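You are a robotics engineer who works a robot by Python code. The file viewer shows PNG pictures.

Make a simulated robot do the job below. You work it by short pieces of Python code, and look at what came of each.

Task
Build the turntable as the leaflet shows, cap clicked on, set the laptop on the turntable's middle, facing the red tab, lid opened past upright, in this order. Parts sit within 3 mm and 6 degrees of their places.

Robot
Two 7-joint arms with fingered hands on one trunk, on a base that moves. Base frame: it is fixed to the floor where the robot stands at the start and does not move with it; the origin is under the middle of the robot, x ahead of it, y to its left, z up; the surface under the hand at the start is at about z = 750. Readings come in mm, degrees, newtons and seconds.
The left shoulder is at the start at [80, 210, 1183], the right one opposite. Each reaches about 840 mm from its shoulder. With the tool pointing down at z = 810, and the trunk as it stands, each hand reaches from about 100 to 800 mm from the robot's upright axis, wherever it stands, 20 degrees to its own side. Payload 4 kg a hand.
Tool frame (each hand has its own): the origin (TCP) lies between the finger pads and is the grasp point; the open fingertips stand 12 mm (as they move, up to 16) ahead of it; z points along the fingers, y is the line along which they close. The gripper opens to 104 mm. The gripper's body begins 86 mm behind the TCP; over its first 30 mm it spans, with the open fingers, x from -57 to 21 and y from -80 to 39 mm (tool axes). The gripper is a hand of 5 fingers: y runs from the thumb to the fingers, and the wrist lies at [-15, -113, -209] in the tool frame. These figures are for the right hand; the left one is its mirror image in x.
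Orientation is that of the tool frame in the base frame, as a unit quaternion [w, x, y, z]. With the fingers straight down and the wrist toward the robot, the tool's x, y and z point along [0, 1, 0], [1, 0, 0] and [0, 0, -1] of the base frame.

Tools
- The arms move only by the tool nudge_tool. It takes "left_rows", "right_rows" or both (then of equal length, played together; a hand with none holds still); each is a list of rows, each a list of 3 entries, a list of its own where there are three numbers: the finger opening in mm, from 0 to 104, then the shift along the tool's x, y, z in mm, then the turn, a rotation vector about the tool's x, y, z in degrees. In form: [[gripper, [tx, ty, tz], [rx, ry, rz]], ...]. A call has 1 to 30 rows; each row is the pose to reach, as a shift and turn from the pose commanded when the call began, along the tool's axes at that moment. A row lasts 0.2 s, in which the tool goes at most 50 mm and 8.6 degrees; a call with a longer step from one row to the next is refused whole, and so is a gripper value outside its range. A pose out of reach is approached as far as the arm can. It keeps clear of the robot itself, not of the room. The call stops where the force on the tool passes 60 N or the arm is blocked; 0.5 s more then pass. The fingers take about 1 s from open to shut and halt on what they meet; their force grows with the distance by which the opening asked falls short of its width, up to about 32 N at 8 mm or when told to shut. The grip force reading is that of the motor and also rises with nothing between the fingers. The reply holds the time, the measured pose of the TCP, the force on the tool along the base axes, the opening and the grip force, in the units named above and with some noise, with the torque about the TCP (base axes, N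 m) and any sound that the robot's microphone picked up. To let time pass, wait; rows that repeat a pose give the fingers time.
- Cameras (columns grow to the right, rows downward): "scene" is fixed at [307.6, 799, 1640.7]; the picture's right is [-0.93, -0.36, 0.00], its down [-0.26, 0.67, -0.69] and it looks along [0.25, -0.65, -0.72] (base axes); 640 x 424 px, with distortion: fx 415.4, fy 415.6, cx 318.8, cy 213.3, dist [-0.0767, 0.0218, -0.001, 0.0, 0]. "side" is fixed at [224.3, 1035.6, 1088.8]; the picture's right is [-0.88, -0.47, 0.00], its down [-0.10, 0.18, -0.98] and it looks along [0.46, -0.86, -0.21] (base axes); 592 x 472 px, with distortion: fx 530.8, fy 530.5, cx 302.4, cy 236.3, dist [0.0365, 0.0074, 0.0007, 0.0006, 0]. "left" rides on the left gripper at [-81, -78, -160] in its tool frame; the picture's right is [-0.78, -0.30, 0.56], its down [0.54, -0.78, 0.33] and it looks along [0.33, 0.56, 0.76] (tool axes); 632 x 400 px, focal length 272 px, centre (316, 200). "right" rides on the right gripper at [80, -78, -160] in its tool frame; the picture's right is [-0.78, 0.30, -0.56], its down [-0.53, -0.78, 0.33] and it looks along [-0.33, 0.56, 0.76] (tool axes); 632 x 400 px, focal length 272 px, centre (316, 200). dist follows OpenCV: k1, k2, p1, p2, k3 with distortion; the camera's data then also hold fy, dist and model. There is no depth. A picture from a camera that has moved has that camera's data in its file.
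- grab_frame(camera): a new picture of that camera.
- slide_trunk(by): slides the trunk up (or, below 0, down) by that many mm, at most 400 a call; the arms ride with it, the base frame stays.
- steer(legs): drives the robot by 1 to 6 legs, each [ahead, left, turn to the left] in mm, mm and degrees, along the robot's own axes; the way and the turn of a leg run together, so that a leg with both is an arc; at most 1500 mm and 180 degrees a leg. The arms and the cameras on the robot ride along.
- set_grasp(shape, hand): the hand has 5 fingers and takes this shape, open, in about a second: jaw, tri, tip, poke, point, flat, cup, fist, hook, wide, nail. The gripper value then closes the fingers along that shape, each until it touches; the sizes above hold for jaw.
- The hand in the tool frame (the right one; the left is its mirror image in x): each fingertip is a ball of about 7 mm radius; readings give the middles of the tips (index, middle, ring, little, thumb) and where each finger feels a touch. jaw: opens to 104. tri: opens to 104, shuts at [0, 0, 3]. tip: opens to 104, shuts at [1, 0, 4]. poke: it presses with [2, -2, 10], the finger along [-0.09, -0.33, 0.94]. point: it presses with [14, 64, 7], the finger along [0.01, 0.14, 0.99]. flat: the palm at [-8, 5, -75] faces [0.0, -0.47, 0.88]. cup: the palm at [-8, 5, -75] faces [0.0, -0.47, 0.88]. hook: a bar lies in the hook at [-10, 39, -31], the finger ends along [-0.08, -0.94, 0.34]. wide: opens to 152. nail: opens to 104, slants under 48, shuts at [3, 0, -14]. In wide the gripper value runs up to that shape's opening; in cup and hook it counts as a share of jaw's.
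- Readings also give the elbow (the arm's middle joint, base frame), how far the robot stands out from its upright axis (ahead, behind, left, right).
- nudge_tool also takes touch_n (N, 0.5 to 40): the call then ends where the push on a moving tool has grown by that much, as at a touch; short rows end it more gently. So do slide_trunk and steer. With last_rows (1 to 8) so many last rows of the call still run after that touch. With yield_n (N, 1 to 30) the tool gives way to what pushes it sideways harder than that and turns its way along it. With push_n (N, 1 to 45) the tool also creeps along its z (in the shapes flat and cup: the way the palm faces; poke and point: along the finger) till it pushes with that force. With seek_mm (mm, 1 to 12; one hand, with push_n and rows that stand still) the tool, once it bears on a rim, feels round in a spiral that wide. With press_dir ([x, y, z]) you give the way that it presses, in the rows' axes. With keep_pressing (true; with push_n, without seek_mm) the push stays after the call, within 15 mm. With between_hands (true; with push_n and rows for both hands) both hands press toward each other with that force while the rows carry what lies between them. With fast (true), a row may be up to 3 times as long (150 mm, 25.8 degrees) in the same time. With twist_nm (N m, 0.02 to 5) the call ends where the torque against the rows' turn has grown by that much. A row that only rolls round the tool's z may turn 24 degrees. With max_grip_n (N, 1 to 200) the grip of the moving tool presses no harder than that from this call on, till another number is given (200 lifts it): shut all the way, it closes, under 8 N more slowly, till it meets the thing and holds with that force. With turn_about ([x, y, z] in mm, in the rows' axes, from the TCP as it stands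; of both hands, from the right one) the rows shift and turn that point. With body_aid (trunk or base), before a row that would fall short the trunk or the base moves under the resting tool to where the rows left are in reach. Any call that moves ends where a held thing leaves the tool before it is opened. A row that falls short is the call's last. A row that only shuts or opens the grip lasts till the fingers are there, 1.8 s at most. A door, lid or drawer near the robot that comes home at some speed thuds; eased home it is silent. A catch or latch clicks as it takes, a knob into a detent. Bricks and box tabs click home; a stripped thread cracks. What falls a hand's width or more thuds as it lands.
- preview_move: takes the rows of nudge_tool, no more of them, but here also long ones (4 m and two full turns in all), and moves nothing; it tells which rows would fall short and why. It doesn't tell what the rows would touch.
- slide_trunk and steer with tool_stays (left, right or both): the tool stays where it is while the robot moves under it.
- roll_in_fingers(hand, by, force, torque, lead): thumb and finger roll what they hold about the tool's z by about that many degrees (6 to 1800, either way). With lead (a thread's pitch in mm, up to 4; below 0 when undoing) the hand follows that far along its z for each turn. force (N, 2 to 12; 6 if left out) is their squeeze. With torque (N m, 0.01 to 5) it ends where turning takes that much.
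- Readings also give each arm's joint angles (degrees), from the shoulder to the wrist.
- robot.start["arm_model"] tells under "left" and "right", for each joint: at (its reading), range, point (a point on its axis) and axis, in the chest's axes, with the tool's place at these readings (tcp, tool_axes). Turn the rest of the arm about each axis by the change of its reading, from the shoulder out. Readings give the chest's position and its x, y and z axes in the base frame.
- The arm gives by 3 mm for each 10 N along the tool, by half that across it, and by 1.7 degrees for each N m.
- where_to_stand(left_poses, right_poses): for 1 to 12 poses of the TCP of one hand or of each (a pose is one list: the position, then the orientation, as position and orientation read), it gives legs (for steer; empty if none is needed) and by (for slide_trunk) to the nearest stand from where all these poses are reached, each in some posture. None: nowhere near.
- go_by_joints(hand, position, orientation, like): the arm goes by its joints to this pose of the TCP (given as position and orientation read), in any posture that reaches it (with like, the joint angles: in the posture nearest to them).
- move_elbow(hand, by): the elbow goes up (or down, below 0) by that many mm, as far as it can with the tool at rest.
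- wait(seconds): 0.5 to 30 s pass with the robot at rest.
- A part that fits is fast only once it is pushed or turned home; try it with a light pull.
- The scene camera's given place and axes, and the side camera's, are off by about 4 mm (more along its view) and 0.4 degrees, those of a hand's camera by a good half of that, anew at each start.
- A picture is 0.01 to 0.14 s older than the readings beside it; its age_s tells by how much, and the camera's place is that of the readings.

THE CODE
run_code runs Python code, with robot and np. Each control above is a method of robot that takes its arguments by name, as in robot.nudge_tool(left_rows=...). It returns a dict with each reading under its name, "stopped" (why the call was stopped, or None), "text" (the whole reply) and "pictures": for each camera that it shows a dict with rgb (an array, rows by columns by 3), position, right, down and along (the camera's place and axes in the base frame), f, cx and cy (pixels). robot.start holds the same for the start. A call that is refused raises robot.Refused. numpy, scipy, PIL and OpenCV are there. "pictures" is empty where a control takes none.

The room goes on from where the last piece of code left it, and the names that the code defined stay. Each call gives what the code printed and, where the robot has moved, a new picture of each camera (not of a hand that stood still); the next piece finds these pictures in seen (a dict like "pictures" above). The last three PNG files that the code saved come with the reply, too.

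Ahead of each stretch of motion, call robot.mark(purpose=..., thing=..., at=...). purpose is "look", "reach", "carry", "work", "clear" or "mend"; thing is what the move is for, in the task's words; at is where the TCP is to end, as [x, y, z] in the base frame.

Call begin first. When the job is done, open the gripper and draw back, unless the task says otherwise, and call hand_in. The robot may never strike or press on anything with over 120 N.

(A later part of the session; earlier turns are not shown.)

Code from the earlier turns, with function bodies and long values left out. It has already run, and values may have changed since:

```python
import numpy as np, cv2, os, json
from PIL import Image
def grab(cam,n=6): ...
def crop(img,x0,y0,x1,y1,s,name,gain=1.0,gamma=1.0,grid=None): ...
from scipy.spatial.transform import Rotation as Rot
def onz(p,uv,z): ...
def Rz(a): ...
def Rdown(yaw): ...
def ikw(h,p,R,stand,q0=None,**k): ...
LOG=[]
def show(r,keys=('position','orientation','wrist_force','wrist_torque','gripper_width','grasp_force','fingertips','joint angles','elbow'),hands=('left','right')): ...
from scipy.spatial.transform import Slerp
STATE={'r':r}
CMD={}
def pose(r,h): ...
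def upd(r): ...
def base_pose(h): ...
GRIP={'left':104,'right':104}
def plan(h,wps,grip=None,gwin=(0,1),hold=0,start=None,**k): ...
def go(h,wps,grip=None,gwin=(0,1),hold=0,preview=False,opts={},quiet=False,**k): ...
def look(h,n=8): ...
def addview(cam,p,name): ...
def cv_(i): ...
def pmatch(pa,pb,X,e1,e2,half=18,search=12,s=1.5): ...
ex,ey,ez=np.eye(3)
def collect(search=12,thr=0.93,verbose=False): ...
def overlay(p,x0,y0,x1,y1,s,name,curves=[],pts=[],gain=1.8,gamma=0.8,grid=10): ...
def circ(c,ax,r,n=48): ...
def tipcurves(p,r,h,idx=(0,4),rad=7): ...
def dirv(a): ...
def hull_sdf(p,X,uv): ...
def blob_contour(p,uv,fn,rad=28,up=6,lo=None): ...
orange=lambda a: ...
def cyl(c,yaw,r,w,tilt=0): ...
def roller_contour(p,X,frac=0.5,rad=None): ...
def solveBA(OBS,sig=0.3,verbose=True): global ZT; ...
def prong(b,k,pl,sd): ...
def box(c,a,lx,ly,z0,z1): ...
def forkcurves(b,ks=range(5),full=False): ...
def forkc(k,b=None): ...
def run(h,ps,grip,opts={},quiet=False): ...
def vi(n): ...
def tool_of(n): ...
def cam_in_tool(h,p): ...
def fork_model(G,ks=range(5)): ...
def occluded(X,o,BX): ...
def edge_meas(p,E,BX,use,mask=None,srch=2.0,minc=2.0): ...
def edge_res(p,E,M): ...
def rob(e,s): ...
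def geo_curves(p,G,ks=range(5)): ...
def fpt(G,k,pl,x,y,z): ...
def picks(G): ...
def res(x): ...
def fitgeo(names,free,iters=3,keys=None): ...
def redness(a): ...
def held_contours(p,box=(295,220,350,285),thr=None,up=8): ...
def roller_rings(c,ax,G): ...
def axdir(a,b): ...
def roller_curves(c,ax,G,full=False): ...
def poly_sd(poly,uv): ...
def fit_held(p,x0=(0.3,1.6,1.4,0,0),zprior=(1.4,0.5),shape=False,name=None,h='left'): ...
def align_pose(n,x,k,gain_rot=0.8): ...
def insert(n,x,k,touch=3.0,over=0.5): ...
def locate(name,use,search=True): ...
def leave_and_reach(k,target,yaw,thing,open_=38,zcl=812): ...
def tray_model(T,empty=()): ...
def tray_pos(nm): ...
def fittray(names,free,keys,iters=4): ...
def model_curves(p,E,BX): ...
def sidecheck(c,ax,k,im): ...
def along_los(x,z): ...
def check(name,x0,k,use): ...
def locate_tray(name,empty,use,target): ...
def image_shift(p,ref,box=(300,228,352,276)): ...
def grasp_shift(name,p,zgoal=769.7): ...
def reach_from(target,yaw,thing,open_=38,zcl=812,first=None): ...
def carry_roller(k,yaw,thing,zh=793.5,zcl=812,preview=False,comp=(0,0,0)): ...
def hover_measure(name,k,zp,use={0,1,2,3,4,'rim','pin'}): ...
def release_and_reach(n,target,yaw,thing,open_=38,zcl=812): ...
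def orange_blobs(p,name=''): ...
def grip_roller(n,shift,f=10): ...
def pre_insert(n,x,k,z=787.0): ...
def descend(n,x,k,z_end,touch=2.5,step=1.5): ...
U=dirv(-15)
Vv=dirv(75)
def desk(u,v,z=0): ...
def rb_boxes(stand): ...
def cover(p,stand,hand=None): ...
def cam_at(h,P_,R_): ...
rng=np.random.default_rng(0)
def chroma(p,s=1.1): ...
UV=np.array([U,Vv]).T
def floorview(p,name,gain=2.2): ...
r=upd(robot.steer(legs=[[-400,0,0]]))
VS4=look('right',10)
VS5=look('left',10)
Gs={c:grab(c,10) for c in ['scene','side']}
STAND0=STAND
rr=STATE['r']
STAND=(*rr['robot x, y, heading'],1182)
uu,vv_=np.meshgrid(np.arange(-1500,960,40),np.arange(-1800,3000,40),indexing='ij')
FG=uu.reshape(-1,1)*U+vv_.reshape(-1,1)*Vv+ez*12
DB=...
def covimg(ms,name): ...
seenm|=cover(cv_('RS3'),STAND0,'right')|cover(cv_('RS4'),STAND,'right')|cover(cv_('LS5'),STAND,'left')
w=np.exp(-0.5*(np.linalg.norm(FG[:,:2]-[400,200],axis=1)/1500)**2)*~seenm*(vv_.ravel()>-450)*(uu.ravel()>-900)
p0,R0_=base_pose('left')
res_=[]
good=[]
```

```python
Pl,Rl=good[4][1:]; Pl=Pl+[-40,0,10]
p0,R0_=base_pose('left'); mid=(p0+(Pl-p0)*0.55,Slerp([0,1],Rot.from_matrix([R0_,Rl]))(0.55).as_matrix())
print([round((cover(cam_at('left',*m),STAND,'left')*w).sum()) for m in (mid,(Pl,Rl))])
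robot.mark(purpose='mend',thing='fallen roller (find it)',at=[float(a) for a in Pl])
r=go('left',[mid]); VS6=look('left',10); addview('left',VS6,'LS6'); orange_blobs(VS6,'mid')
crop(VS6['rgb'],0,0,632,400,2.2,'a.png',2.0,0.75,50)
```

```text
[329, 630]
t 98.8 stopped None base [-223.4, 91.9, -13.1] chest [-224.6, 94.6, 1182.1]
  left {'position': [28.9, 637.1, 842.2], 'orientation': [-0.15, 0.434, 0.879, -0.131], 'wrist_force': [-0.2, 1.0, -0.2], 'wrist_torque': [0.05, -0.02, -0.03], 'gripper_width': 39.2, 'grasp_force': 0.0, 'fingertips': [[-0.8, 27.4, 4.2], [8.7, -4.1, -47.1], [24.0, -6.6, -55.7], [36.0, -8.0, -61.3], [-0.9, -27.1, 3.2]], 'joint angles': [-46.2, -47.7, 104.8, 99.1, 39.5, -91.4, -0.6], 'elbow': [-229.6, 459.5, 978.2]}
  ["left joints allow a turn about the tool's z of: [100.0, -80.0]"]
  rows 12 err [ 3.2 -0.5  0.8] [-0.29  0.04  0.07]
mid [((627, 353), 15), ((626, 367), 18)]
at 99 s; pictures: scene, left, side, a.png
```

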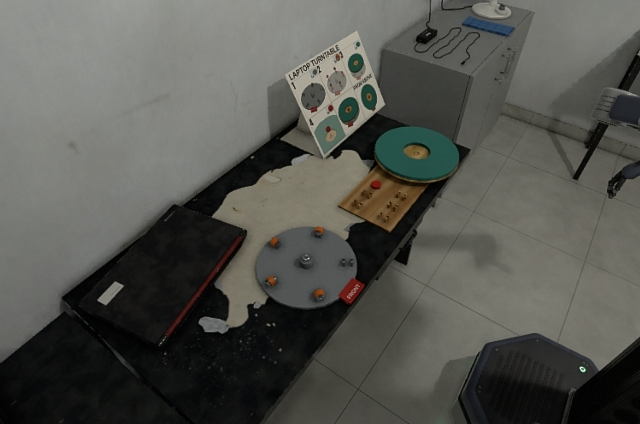

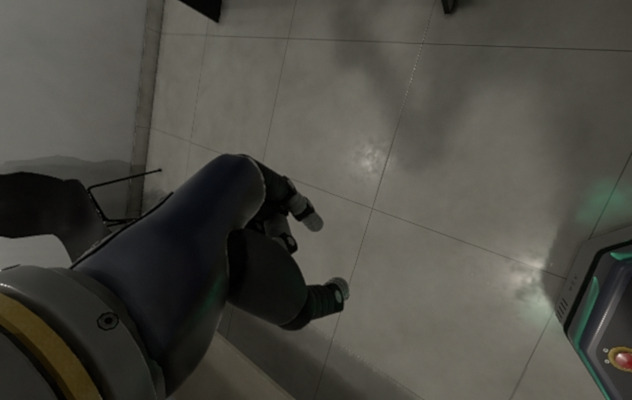

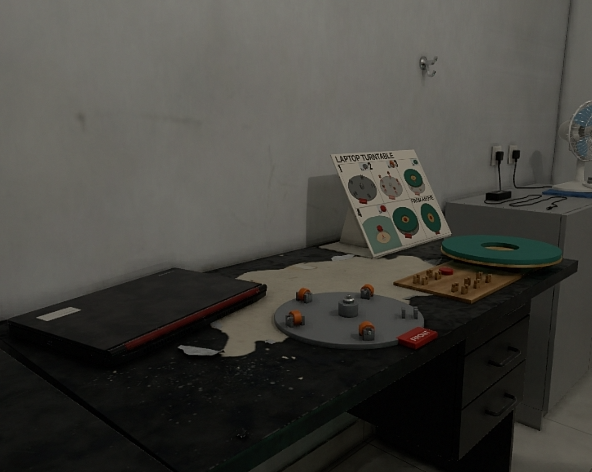

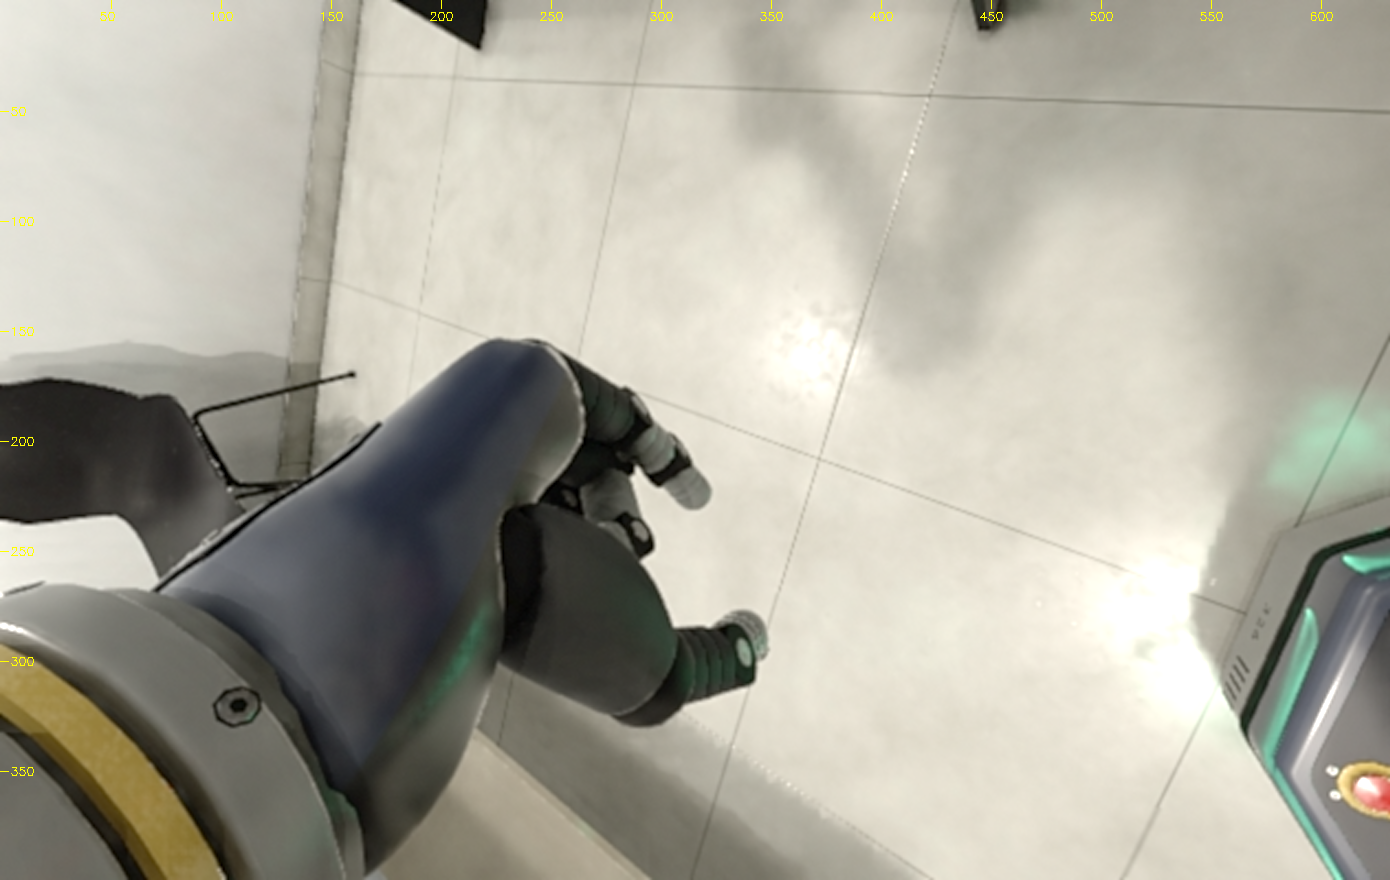

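```python
print('left wall',onz(cv_('LS6'),[(160,34),(148,128)],0)@UV,'right wall',onz(cv_('S0'),[(501,113),(586,146)],0)@UV,'leg',onz(cv_('S0'),[(575,179)],0)@UV,'leftdesk panel',onz(cv_('LS6'),[(218,22)],0)@UV)
uu,vv_=np.meshgrid(np.arange(-2300,960,40),np.arange(-1800,2600,40),indexing='ij'); FG=uu.reshape(-1,1)*U+vv_.reshape(-1,1)*Vv+ez*12
seenm=cover(cv_('S0'),STAND)|cover(cv_('D0'),STAND)
for n in ['L17','L18','LS1','LS2']: seenm|=cover(cv_(n),STAND0,'left')
seenm|=cover(cv_('RS3'),STAND0,'right')|cover(cv_('RS4'),STAND,'right')|cover(cv_('LS5'),STAND,'left')|cover(cv_('LS6'),STAND,'left')
w=np.exp(-0.5*(np.linalg.norm(FG[:,:2]-[400,200],axis=1)/1500)**2)*~seenm
best={}
for h,wm in (('left',w*(vv_.ravel()>700)*(uu.ravel()>0)),('right',w*(vv_.ravel()<400)*(uu.ravel()<0))):
    p0,R0_=base_pose(h); res_=[]
    for i in range(1800):
        P_=p0+rng.normal(0,1,3)*[80,70,90]; R_=Rot.from_rotvec(rng.normal(0,38,3),degrees=True).as_matrix()@R0_
        res_.append(((cover(cam_at(h,P_,R_),STAND,h)*wm).sum(),P_,R_))
    res_.sort(key=lambda a:-a[0]); print(h,wm.sum()); good=[]
    for sc,P_,R_ in res_[:200]:
        q,e,mg,pts=ikw(h,P_,R_,STAND,STATE['r'][h+'_joint angles'],iters=50)
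        if e<1 and mg.min()>6:
            rows,ps,_=plan(h,[(P_,R_)]); t=robot.preview_move(**{h+'_rows':rows})['text'].split('\n')[0]
            if 'every' in t: good.append((sc,P_,R_)); print(round(sc),P_.round(),Rot.from_matrix(R_@R0_.T).as_rotvec(degrees=True).round(),R_[:,2],q.round(),pts[3].round(),len(rows))
        if len(good)>=6: break
    best[h]=good
covimg([(seenm,(120,120,120))]+[(cover(cam_at(h,*best[h][0][1:]),STAND,h)&~seenm,(0,200,0)) for h in best],'a.png')
```

```text
left wall [[ 329.34 2538.34]
 [-273.56 2556.23]] right wall [[  540.   -2003.66]
 [  -63.02 -1963.66]] leg [[  -76.88 -1562.73]] leftdesk panel [[ 399.6  1975.84]]
left 422.5997829402515
372 [-129.  636.  723.] [ 65.   1. -67.] [ 0.24  0.92 -0.31] [ 18. -49.  53.  75. -29.  43. -30.] [-332.  241.  994.] 15
350 [-126.  752.  723.] [-11. -38.  15.] [ 0.31 -0.29 -0.91] [-38. -54. 108.  33. 102. -66. -57.] [-267.  453. 1002.] 7
336 [-142.  547.  745.] [ 48. -53. -37.] [ 0.62  0.55 -0.56] [  31.  -27.   88.   60.  114.  -97. -147.] [-224.  217.  915.] 13
335 [  2. 678. 820.] [ 61. -34. -72.] [ 0.64  0.65 -0.41] [ -11.  -29.  106.   72.  109.  -78. -160.] [-235.  317.  916.] 16
322 [-32. 710. 932.] [  48.   30. -102.] [ 0.25  0.91 -0.33] [ -12.  -48.   98.  112.   59.  -67. -136.] [-307.  354.  977.] 18
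317 [-150.  740.  812.] [ 35. -60.  -4.] [ 0.59  0.44 -0.67] [ -10.  -37.  114.   53.  125.  -70. -106.] [-268.  331.  938.] 11
right 711.1101092905362
619 [-245. -524.  722.] [32. 37. 82.] [-0.78 -0.33 -0.54] [  36.   48.   77.   38.  -98.  -89. -149.] [ -37. -285.  980.] 15
618 [-234. -494.  773.] [19. 52. 48.] [-0.93 -0.21 -0.3 ] [  21.   50.   85.   59.  -96.  -85. -123.] [   3. -243.  987.] 12
608 [-287. -441.  762.] [-21.  62. -64.] [-0.71  0.58 -0.4 ] [ 13.  39.  87.  77. -89. -73. -20.] [ -19. -195.  948.] 15
607 [-269. -509.  670.] [-43.  68. -80.] [-0.76  0.54 -0.37] [  47.   39.   50.   21. -104.  -82.   41.] [ -93. -276.  941.] 18
595 [-276. -515.  745.] [20. 48. 36.] [-0.95 -0.04 -0.32] [  40.   50.   77.   44.  -93.  -86. -112.] [ -42. -300.  988.] 10
586 [-318. -477.  774.] [19. 46. 41.] [-0.92 -0.1  -0.37] [  30.   48.   86.   67.  -90.  -81. -133.] [ -19. -266.  981.] 10
at 99 s; pictures: scene, side, a.png
```

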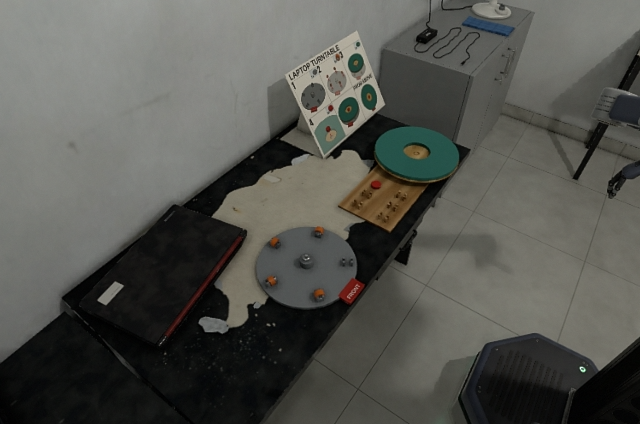

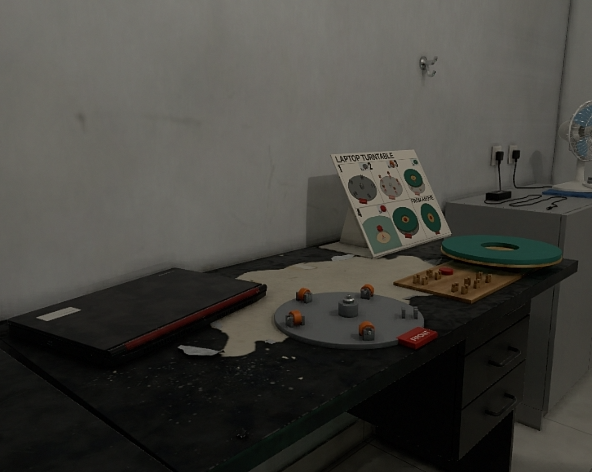

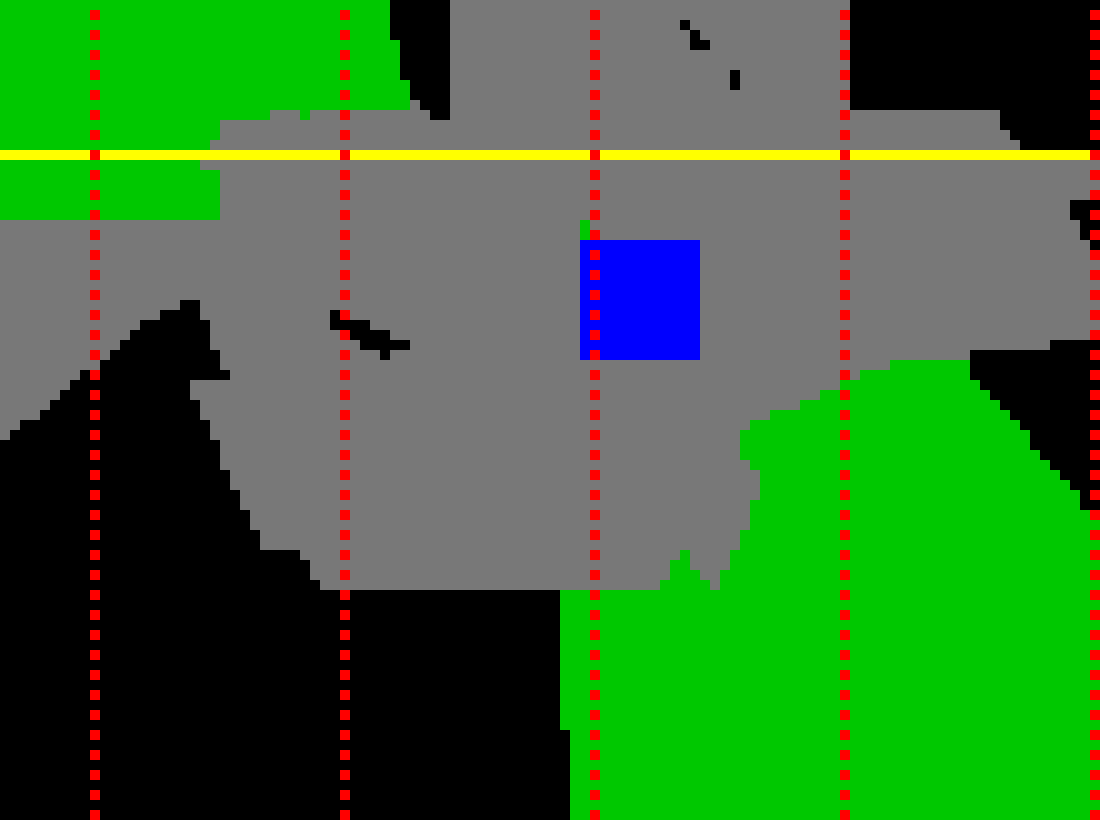

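```python
def go2(wl,wr,gl=None,gr=None,opts={},preview=False,hold=0,quiet=False,**k):
    n=max(len(plan('left',wl,**k)[0]),len(plan('right',wr,**k)[0]))
    rl,pl,g1=plan('left',wl,gl,hold=hold,n=n,**k); rr,pr,g2=plan('right',wr,gr,hold=hold,n=n,**k)
    t=robot.preview_move(left_rows=rl,right_rows=rr)['text']
    if preview: print(n,t); return
    assert 'every row' in t,t
    r=upd(robot.nudge_tool(left_rows=rl,right_rows=rr,**opts)); GRIP['left']=g1;GRIP['right']=g2
    if r['stopped'] or any(o in opts for o in('push_n','yield_n')): CMD.clear()
    else: CMD['left']=pl[-1];CMD['right']=pr[-1]
    if not quiet:
        show(r)
        for h,ps in(('left',pl),('right',pr)): p,R=pose(r,h); print('  ',h,'rows',len(ps),'err',(p-ps[-1][0]).round(1),Rot.from_matrix(R@ps[-1][1].T).as_rotvec(degrees=True).round(2))
    return r
robot.mark(purpose='mend',thing='fallen roller (find it)',at=[-276,-515,745])
PL,RL=best['left'][1][1:]; PR,RR=best['right'][4][1:]
r=go2([(PL+[50,-30,30],RL)],[(PR,RR)])
VS7=look('left',10); addview('left',VS7,'LS7'); orange_blobs(VS7,'left'); VS8=look('right',10); addview('right',VS8,'RS8'); orange_blobs(VS8,'right')
crop(VS7['rgb'],0,0,632,400,2.2,'a.png',2.4,0.75,50); crop(VS8['rgb'],0,0,632,400,2.2,'b.png',2.0,0.75,50)
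```

```text
t 101.3 stopped None base [-223.3, 91.9, -13.1] chest [-225.1, 94.3, 1184.1]
  left {'position': [-75.1, 722.8, 753.5], 'orientation': [0.202, 0.35, 0.911, -0.081], 'wrist_force': [0.1, 0.4, 0.3], 'wrist_torque': [0.01, 0.02, -0.03], 'gripper_width': 39.2, 'grasp_force': 0.0, 'fingertips': [[-0.8, 27.4, 4.2], [8.7, -4.1, -47.1], [24.0, -6.6, -55.7], [36.0, -8.0, -61.3], [-0.9, -27.1, 3.2]], 'joint angles': [-33.0, -41.9, 122.7, 56.6, 77.3, -72.2, -41.7], 'elbow': [-246.5, 410.9, 952.6]}
  right {'position': [-275.7, -515.8, 746.5], 'orientation': [-0.502, 0.383, 0.718, -0.294], 'wrist_force': [-0.6, 0.3, -0.4], 'wrist_torque': [0.01, -0.02, -0.03], 'gripper_width': 103.6, 'grasp_force': 0.1, 'fingertips': [[5.6, 58.4, 3.0], [-10.6, 58.7, 3.8], [-27.6, 59.0, 0.1], [-42.9, 57.1, -19.6], [0.1, -59.6, 2.1]], 'joint angles': [40.1, 51.7, 79.8, 43.3, -95.8, -84.7, -112.1], 'elbow': [-40.6, -303.9, 991.9]}
  ["left joints allow a turn about the tool's z of: [40.0, -160.0]", "right joints allow a turn about the tool's z of: [200.0, -30.0]"]
   left rows 10 err [1.2 0.7 0.7] [ 0.09 -0.22  0.08]
   right rows 10 err [-0.  -0.8  1.5] [0.21 0.05 0.08]
left []
right [((99, 312), 29665), ((189, 267), 3), ((190, 271), 10), ((185, 270), 2), ((186, 275), 8), ((2, 310), 43)]
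at 101 s; pictures: scene, right, left, side, a.png, b.png
```

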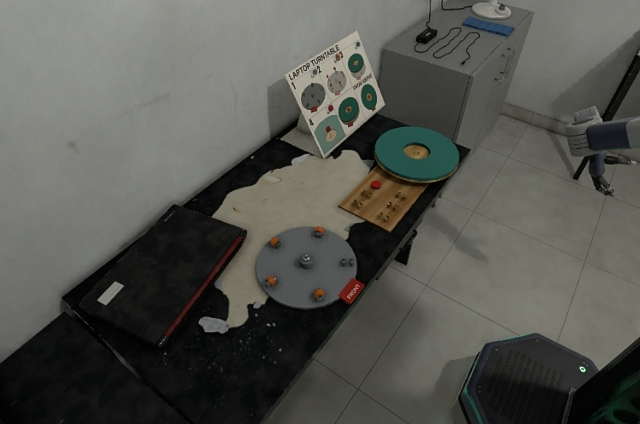

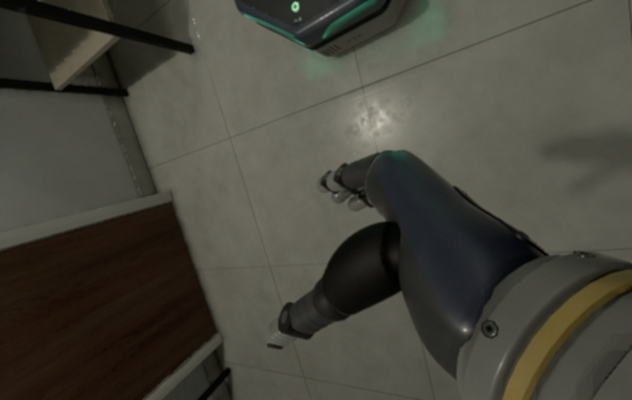

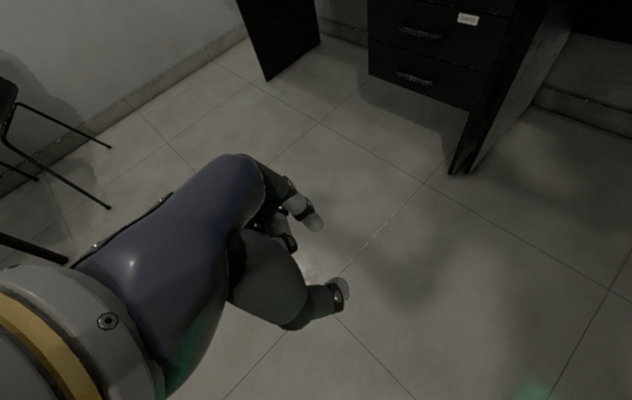

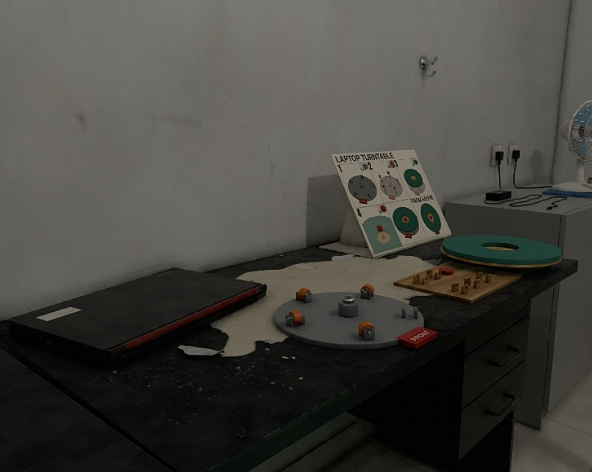

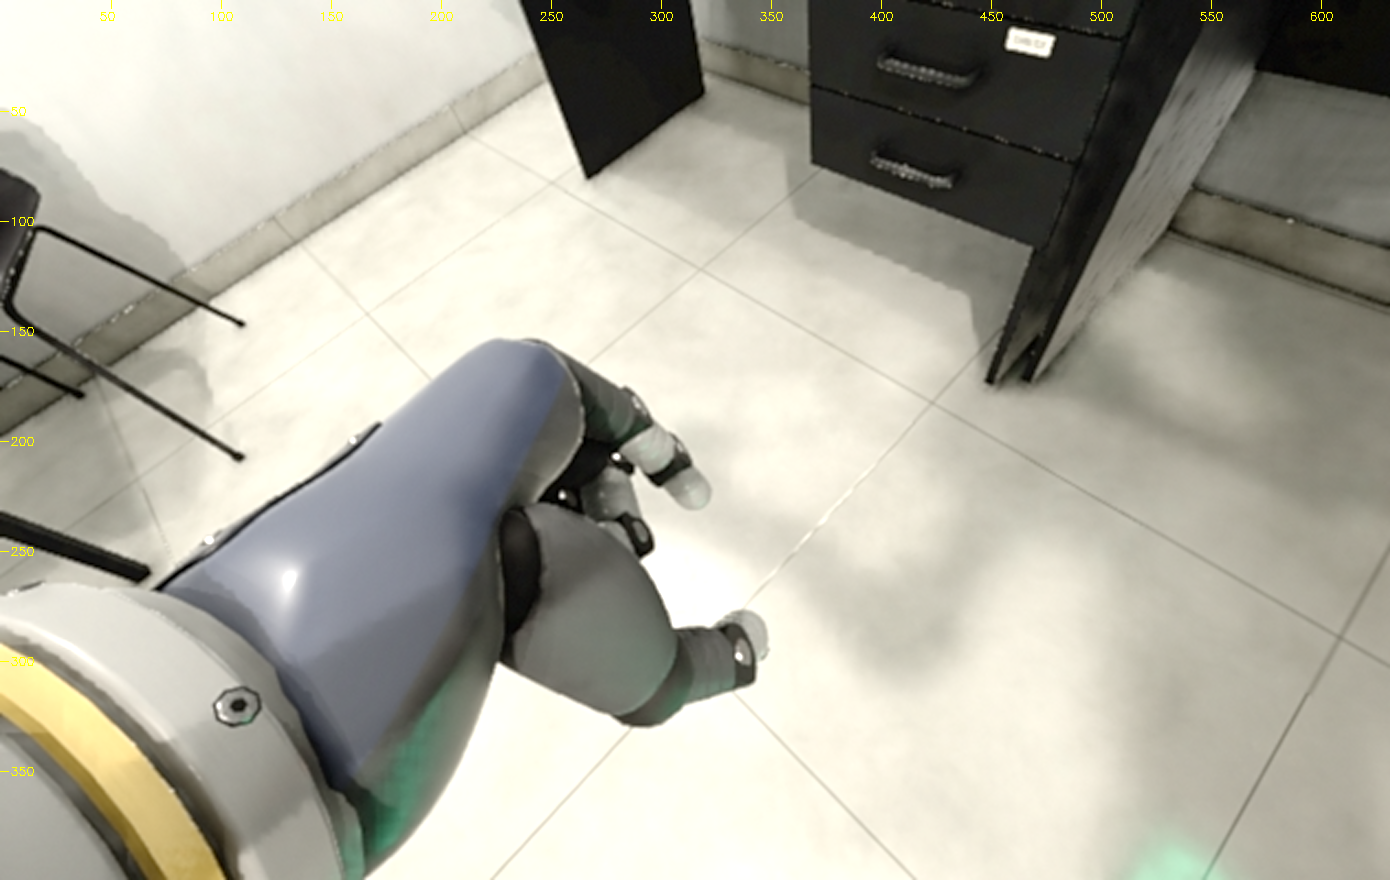

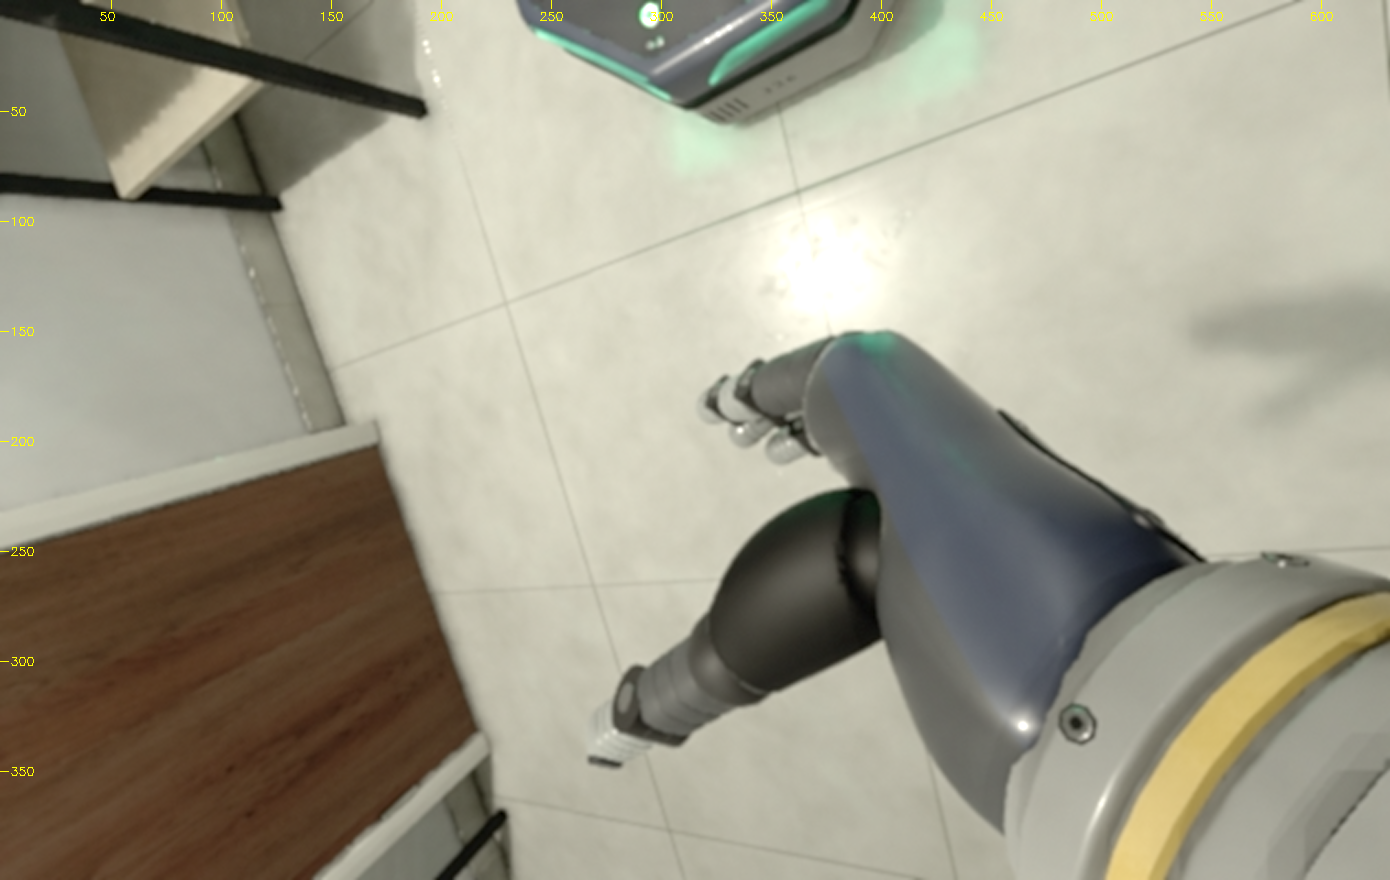

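```python
print([(x.get('time'),l) for x in LOG for l in x['text'].split('\n') if 'heard' in l])
Image.fromarray(np.vstack([np.hstack([chroma(VS6),chroma(VS7)]),np.hstack([chroma(VS8),chroma(VS4)])])).save('a.png')
Gs={c:grab(c,16) for c in ['scene','side']}
a=crop(Gs['scene']['rgb'],250,20,490,200,5.5,'b.png',2.6,0.7,20)
b=crop(Gs['side']['rgb'],300,200,592,320,4.7,'c.png',2.8,0.7,20)
```

```text
[(59.0, 'heard: thud')]
at 101 s; pictures: a.png, b.png, c.png
```

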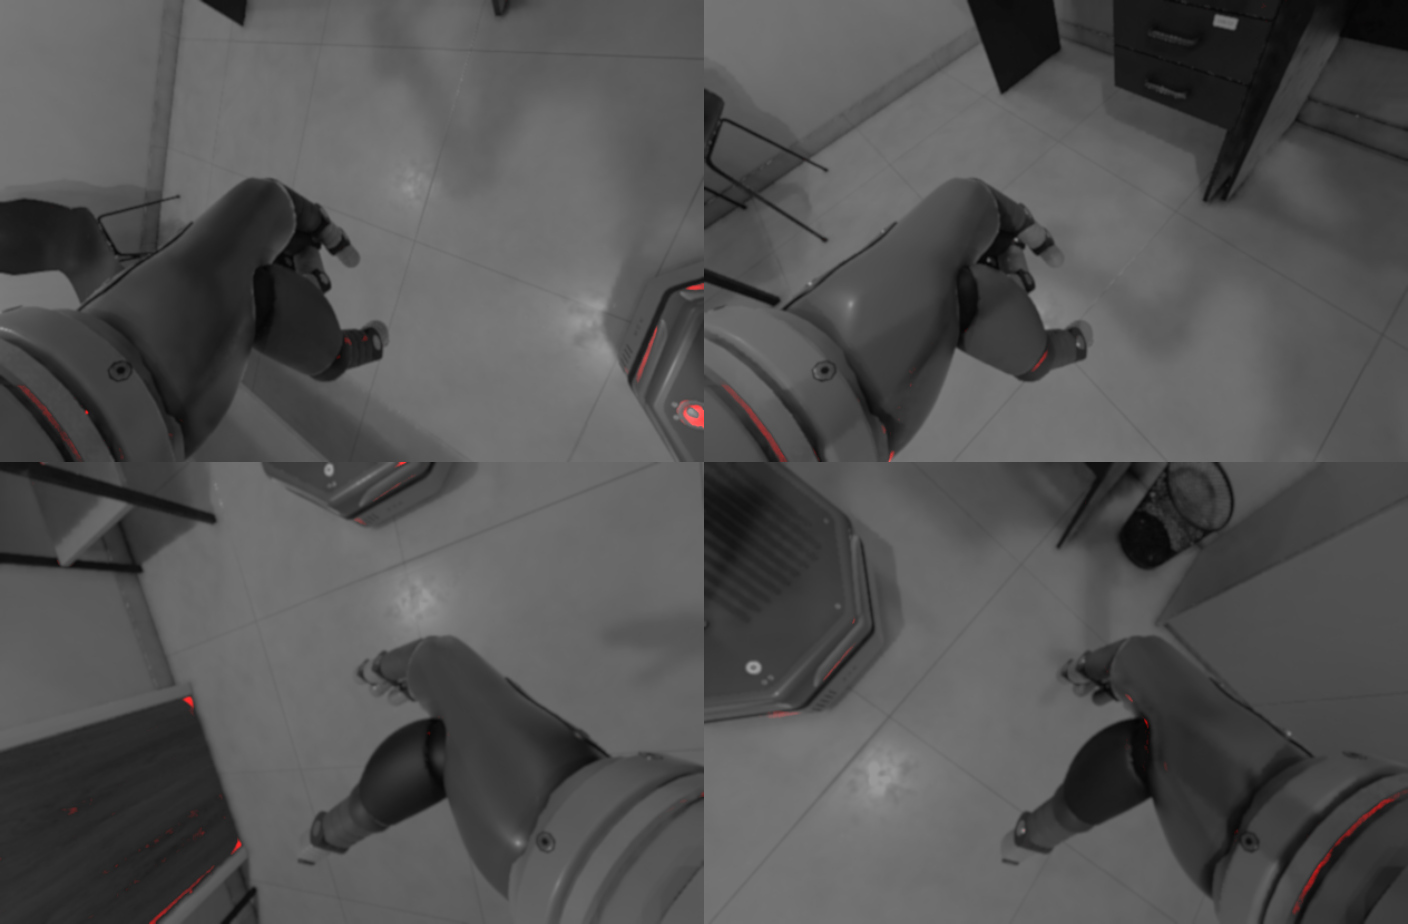

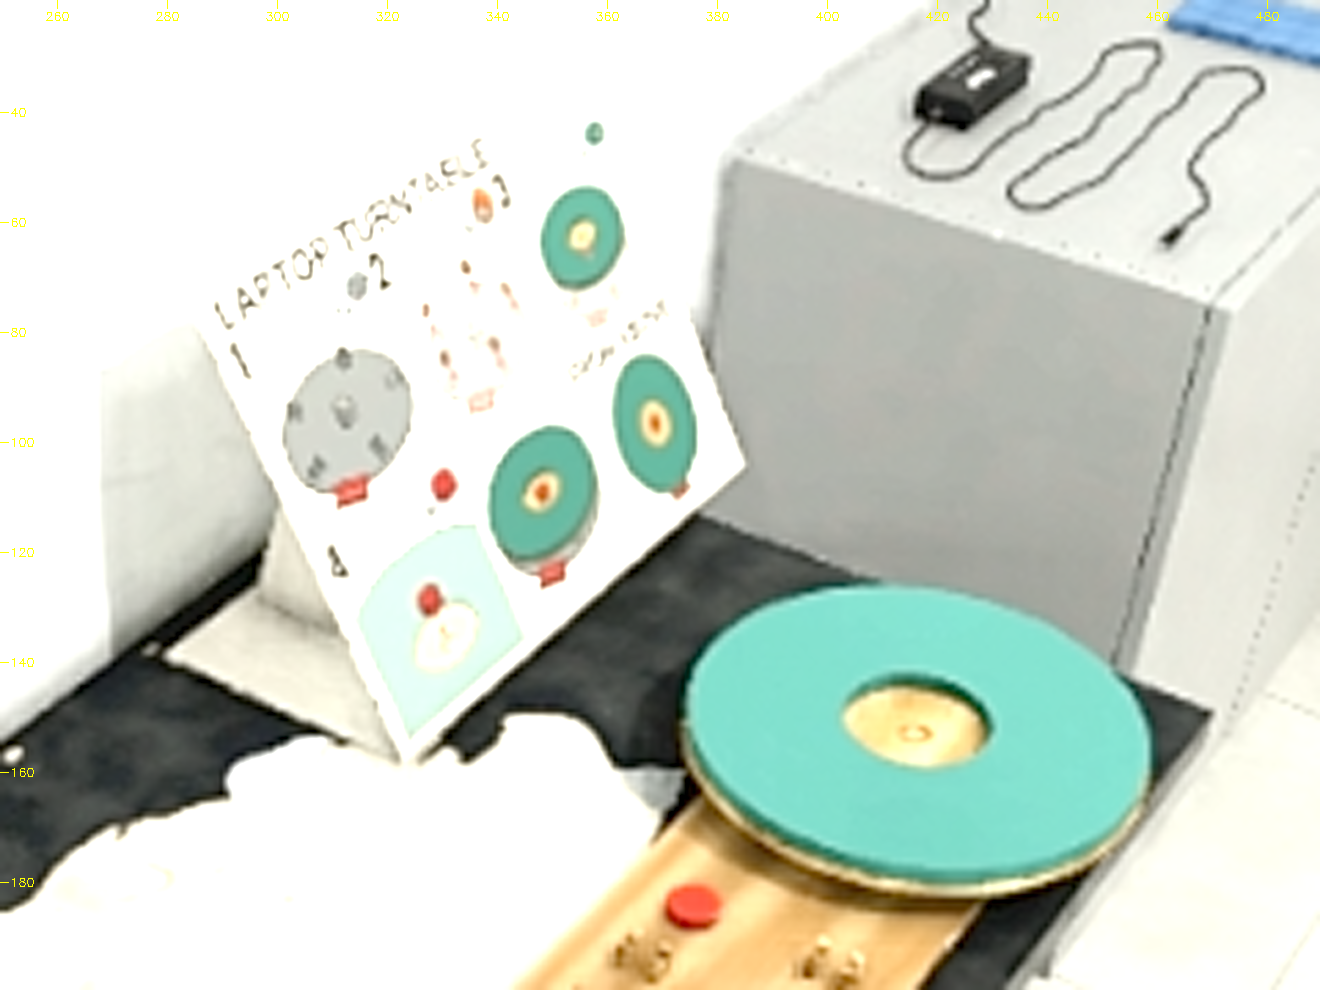

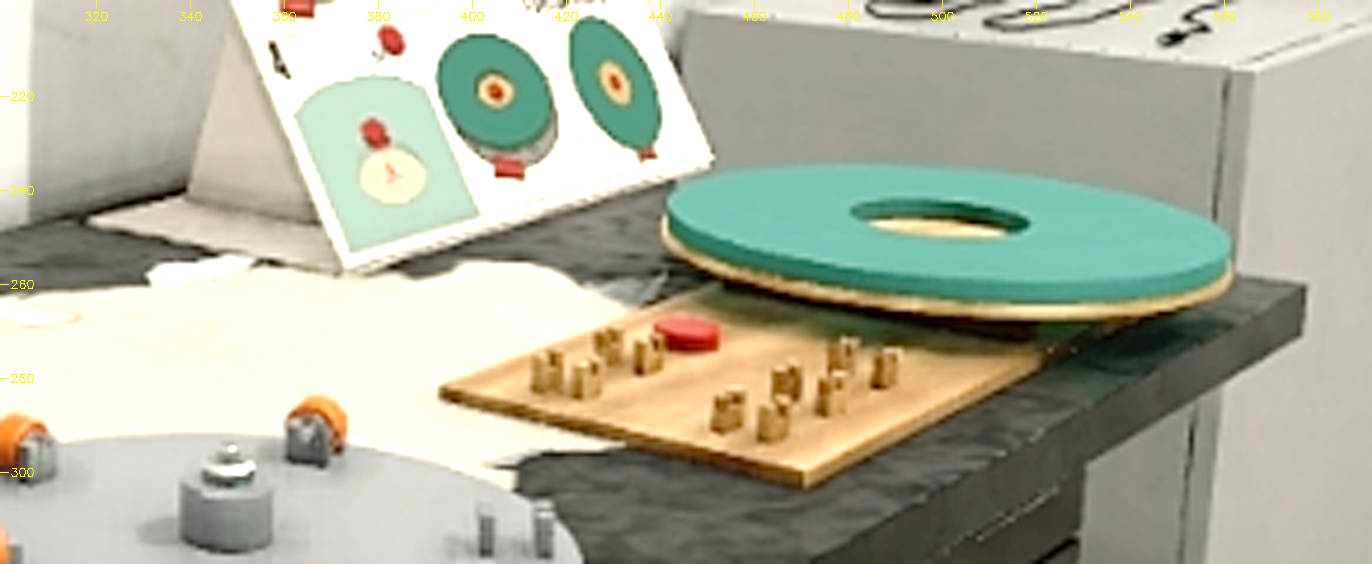

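```python
FG0=FG.copy()
a,b=np.meshgrid(np.arange(370,950,30),np.arange(820,2000,30),indexing='ij'); FG=a.reshape(-1,1)*U+b.reshape(-1,1)*Vv+ez*760
p0,R0_=base_pose('left'); res_=[]
for i in range(2500):
    P_=desk(rng.uniform(-100,300),rng.uniform(650,950),rng.uniform(1050,1350)); yaw=rng.uniform(-30,80); R_=Rot.from_rotvec(np.r_[rng.normal(0,25,2),0],degrees=True).as_matrix()@Rdown(yaw)
    c=cam_at('left',P_,R_); d=FG-c['position']; res_.append(((cover(c,STAND,'left')*(-d[:,2]/np.linalg.norm(d,axis=1))).sum(),P_,R_,yaw))
res_.sort(key=lambda a:-a[0]); good=[]; print(len(FG))
for sc,P_,R_,yaw in res_[:500]:
    if np.linalg.norm(P_+R_@[15,-113,-209]-[-100,280,1183])>580: continue
    q,e,mg,pts=ikw('left',P_,R_,STAND,STATE['r']['left_joint angles'],iters=50)
    if e<1 and mg.min()>5:
        rows,ps,_=plan('left',[(P_,R_)]); t=robot.preview_move(left_rows=rows)['text'].split('\n')[0]
        if 'every' in t: good.append((sc,P_,R_)); print(round(sc),cover(cam_at('left',P_,R_),STAND,'left').sum(),P_.round(),round(yaw),R_[:,2],q.round(),pts[3].round(),len(rows))
    if len(good)>=6: break
FG=FG0
```

```text
800
at 101 s; pictures: none, as the robot has not moved
```

```python
FGT=a.reshape(-1,1)*U+b.reshape(-1,1)*Vv+ez*760
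FG=FGT; res_=[]; sh_=np.array([*(np.array(STAND[:2])+(Rz(STAND[2])@[77,210,0])[:2]),1183])
while len(res_)<1500:
    P_=desk(rng.uniform(-200,300),rng.uniform(500,950),rng.uniform(1000,1400)); yaw=rng.uniform(-30,80); R_=Rot.from_rotvec(np.r_[rng.normal(0,28,2),0],degrees=True).as_matrix()@Rdown(yaw)
    if np.linalg.norm(P_+R_@[15,-113,-209]-sh_)>560: continue
    c=cam_at('left',P_,R_); d=FG-c['position']; res_.append(((cover(c,STAND,'left')*(-d[:,2]/np.linalg.norm(d,axis=1))).sum(),P_,R_,yaw))
res_.sort(key=lambda a:-a[0]); good=[]; nn=0
for sc,P_,R_,yaw in res_[:400]:
    q,e,mg,pts=ikw('left',P_,R_,STAND,STATE['r']['left_joint angles'],iters=60)
    if e<1 and mg.min()>3:
        rows,ps,_=plan('left',[(P_,R_)]); t=robot.preview_move(left_rows=rows)['text'].split('\n')[0]; nn+=1
        if 'every' in t: good.append((sc,P_,R_)); print(round(sc),cover(cam_at('left',P_,R_),STAND,'left').sum(),P_.round(),round(yaw),R_[:,2],q.round(),pts[3].round(),len(rows))
    if len(good)>=6 or nn>40: break
FG=FG0; print(nn)
```

```text
316 780 [ 290.  653. 1031.] 63 [ 0.63 -0.05 -0.78] [-70. -55. 118. 100.  35. -61.  62.] [-145.  517. 1004.] 14
314 800 [ 380.  521. 1035.] 66 [ 0.51  0.13 -0.85] [-101.  -60.  114.  102.    6.  -87.   85.] [ -11.  519. 1024.] 17
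311 792 [ 322.  443. 1048.] 44 [ 0.38 -0.22 -0.9 ] [-91. -62. 119. 114.  40. -86.  68.] [ -55.  536. 1033.] 17
311 800 [ 165.  547. 1115.] 77 [ 0.78  0.14 -0.6 ] [-51. -47. 116. 141.  24. -81.  84.] [-210.  463.  971.] 14
306 800 [  85.  724. 1096.] 57 [ 0.77 -0.25 -0.58] [-38. -61. 126.  87.  98. -63.  16.] [-273.  469. 1025.] 11
306 730 [ 263.  618. 1153.] 79 [ 0.92  0.13 -0.38] [-67. -50. 119. 120.  13. -60.  97.] [-158.  497.  983.] 16
6
at 101 s; pictures: scene, side
```

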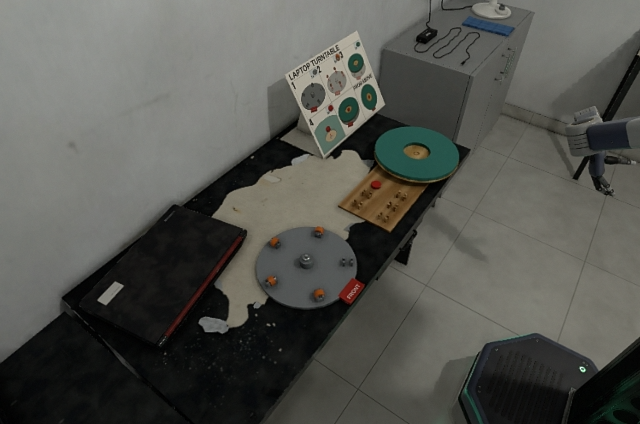

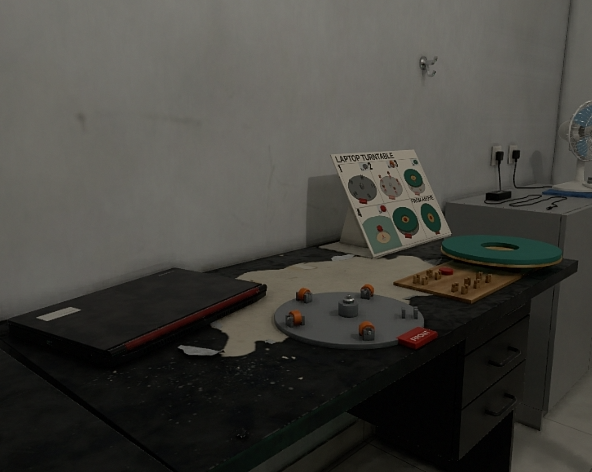

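```python
goodL=good
a,b=np.meshgrid(np.arange(480,950,40),np.arange(-800,0,40),indexing='ij'); T1=a.reshape(-1,1)*U+b.reshape(-1,1)*Vv+ez*12
a,b=np.meshgrid(np.arange(370,700,30),np.arange(-400,-100,30),indexing='ij'); T2=a.reshape(-1,1)*U+b.reshape(-1,1)*Vv+ez*762
FG=np.vstack([T1,T2]); res_=[]; sh_=np.array([*(np.array(STAND[:2])+(Rz(STAND[2])@[77,-210,0])[:2]),1183])
while len(res_)<1500:
    P_=desk(rng.uniform(-200,200),rng.uniform(-500,-200),rng.uniform(600,850)); yaw=rng.uniform(-40,60); R_=Rot.from_rotvec(np.r_[rng.normal(0,30,2),0],degrees=True).as_matrix()@Rdown(yaw)
    c=cam_at('right',P_,R_)
    if np.linalg.norm(P_+R_@[-15,-113,-209]-sh_)>570 or not 775<c['position'][2]<830: continue
    res_.append((cover(c,STAND,'right').sum(),P_,R_,yaw))
res_.sort(key=lambda a:-a[0]); good=[]; nn=0
for sc,P_,R_,yaw in res_[:400]:
    q,e,mg,pts=ikw('right',P_,R_,STAND,STATE['r']['right_joint angles'],iters=60)
    if e<1 and mg.min()>5:
        rows,ps,_=plan('right',[(P_,R_)]); t=robot.preview_move(right_rows=rows)['text'].split('\n')[0]; nn+=1
        if 'every' in t: good.append((sc,P_,R_)); print(round(sc),len(FG),P_.round(),round(yaw),R_[:,2],q.round(),pts[3].round(),len(rows))
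    if len(good)>=5 or nn>40: break
FG=FG0
```

```text
334 350 [-170. -443.  686.] 24 [ 0.34 -0.32 -0.88] [  77.   13.   31.   70.   40. -108. -149.] [-186. -179.  886.] 15
315 350 [-187. -448.  709.] 38 [ 0.19 -0.56 -0.8 ] [  61.    4.   41.   88.   37. -101. -161.] [-181. -132.  882.] 14
315 350 [-106. -481.  732.] 25 [ 0.31 -0.38 -0.87] [  67.   13.   27.   79.   45. -101. -136.] [-177. -178.  886.] 15
302 350 [  18. -459.  715.] -9 [ 0.6   0.09 -0.79] [  39.   19.   59.   59.   53.  -94. -101.] [-126. -191.  896.] 18
301 350 [ -33. -380.  740.] 4 [ 0.57 -0.25 -0.78] [ -24.   16.  130.   87.   55. -105. -128.] [-104.  -97.  898.] 18
at 101 s; pictures: scene, side
```

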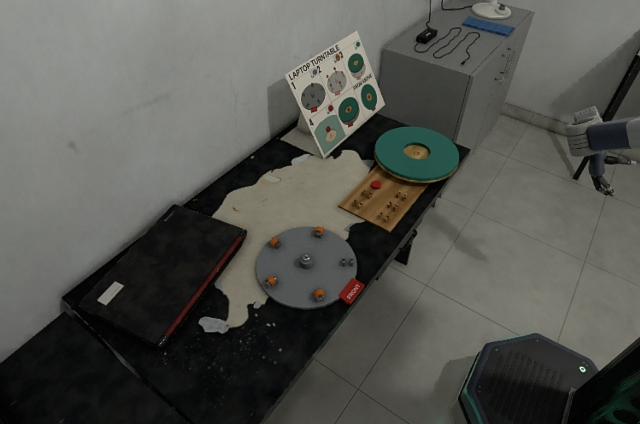

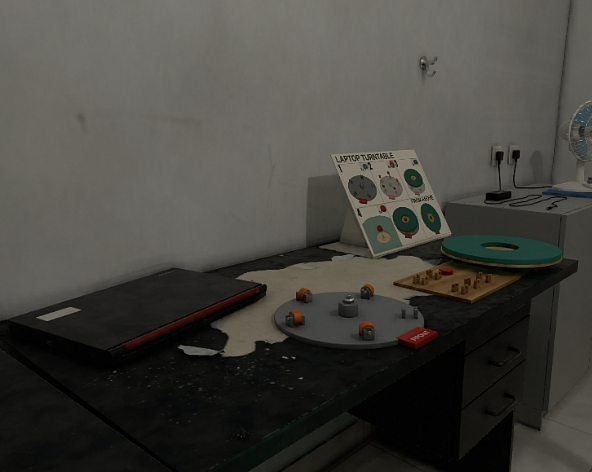

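```python
robot.mark(purpose='mend',thing='fallen roller (find it)',at=[float(a) for a in goodL[0][1]])
r=go2([goodL[0][1:]],[good[3][1:]])
VS9=look('left',10); addview('left',VS9,'LS9'); orange_blobs(VS9,'left'); VS10=look('right',10); addview('right',VS10,'RS10'); orange_blobs(VS10,'right')
crop(VS9['rgb'],0,0,632,400,2.2,'a.png',2.4,0.7,50); crop(VS10['rgb'],0,0,632,400,2.2,'b.png',2.4,0.7,50)
```

```text
t 105.5 stopped None base [-223.4, 91.9, -13.1] chest [-223.3, 94.8, 1182.4]
  left {'position': [290.7, 654.9, 1031.4], 'orientation': [0.328, 0.216, 0.918, 0.051], 'wrist_force': [-0.2, -0.7, 0.6], 'wrist_torque': [0.01, -0.01, 0.02], 'gripper_width': 39.2, 'grasp_force': 0.0, 'fingertips': [[-0.8, 27.4, 4.2], [8.7, -4.1, -47.1], [24.0, -6.6, -55.7], [36.0, -8.0, -61.3], [-0.9, -27.1, 3.2]], 'joint angles': [-74.8, -49.8, 127.0, 99.6, 32.8, -64.5, 55.3], 'elbow': [-124.7, 504.0, 981.5]}
  right {'position': [17.5, -459.5, 716.1], 'orientation': [0.172, 0.722, 0.612, 0.273], 'wrist_force': [0.0, -0.1, -1.1], 'wrist_torque': [0.02, 0.01, -0.04], 'gripper_width': 103.6, 'grasp_force': 0.1, 'fingertips': [[5.6, 58.4, 3.0], [-10.6, 58.7, 3.8], [-27.6, 59.0, 0.1], [-42.9, 57.1, -19.6], [0.1, -59.6, 2.1]], 'joint angles': [46.0, 58.9, 133.0, 58.3, -32.0, -101.7, -140.3], 'elbow': [-49.4, -343.3, 1038.4]}
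  ["left joints allow a turn about the tool's z of: [110.0, -80.0]", "right joints allow a turn about the tool's z of: [130.0, -60.0]"]
   left rows 18 err [0.4 1.8 0.4] [-0.03  0.07  0.08]
   right rows 18 err [-0.2 -0.8  1. ] [ 0.11  0.   -0.14]
left [((594, 245), 17), ((608, 252), 40), ((626, 261), 31)]
right [((101, 2), 88), ((248, 12), 26), ((135, 17), 127), ((333, 24), 9), ((161, 31), 3), ((211, 68), 666), ((142, 37), 26), ((267, 36), 12), ((240, 41), 33), ((152, 41), 2), ((287, 65), 18), ((268, 95), 117), ((329, 94), 12), ((269, 106), 17), ((550, 352), 17), ((544, 360), 2), ((541, 368), 12)]
at 106 s; pictures: scene, right, left, side, a.png, b.png
```

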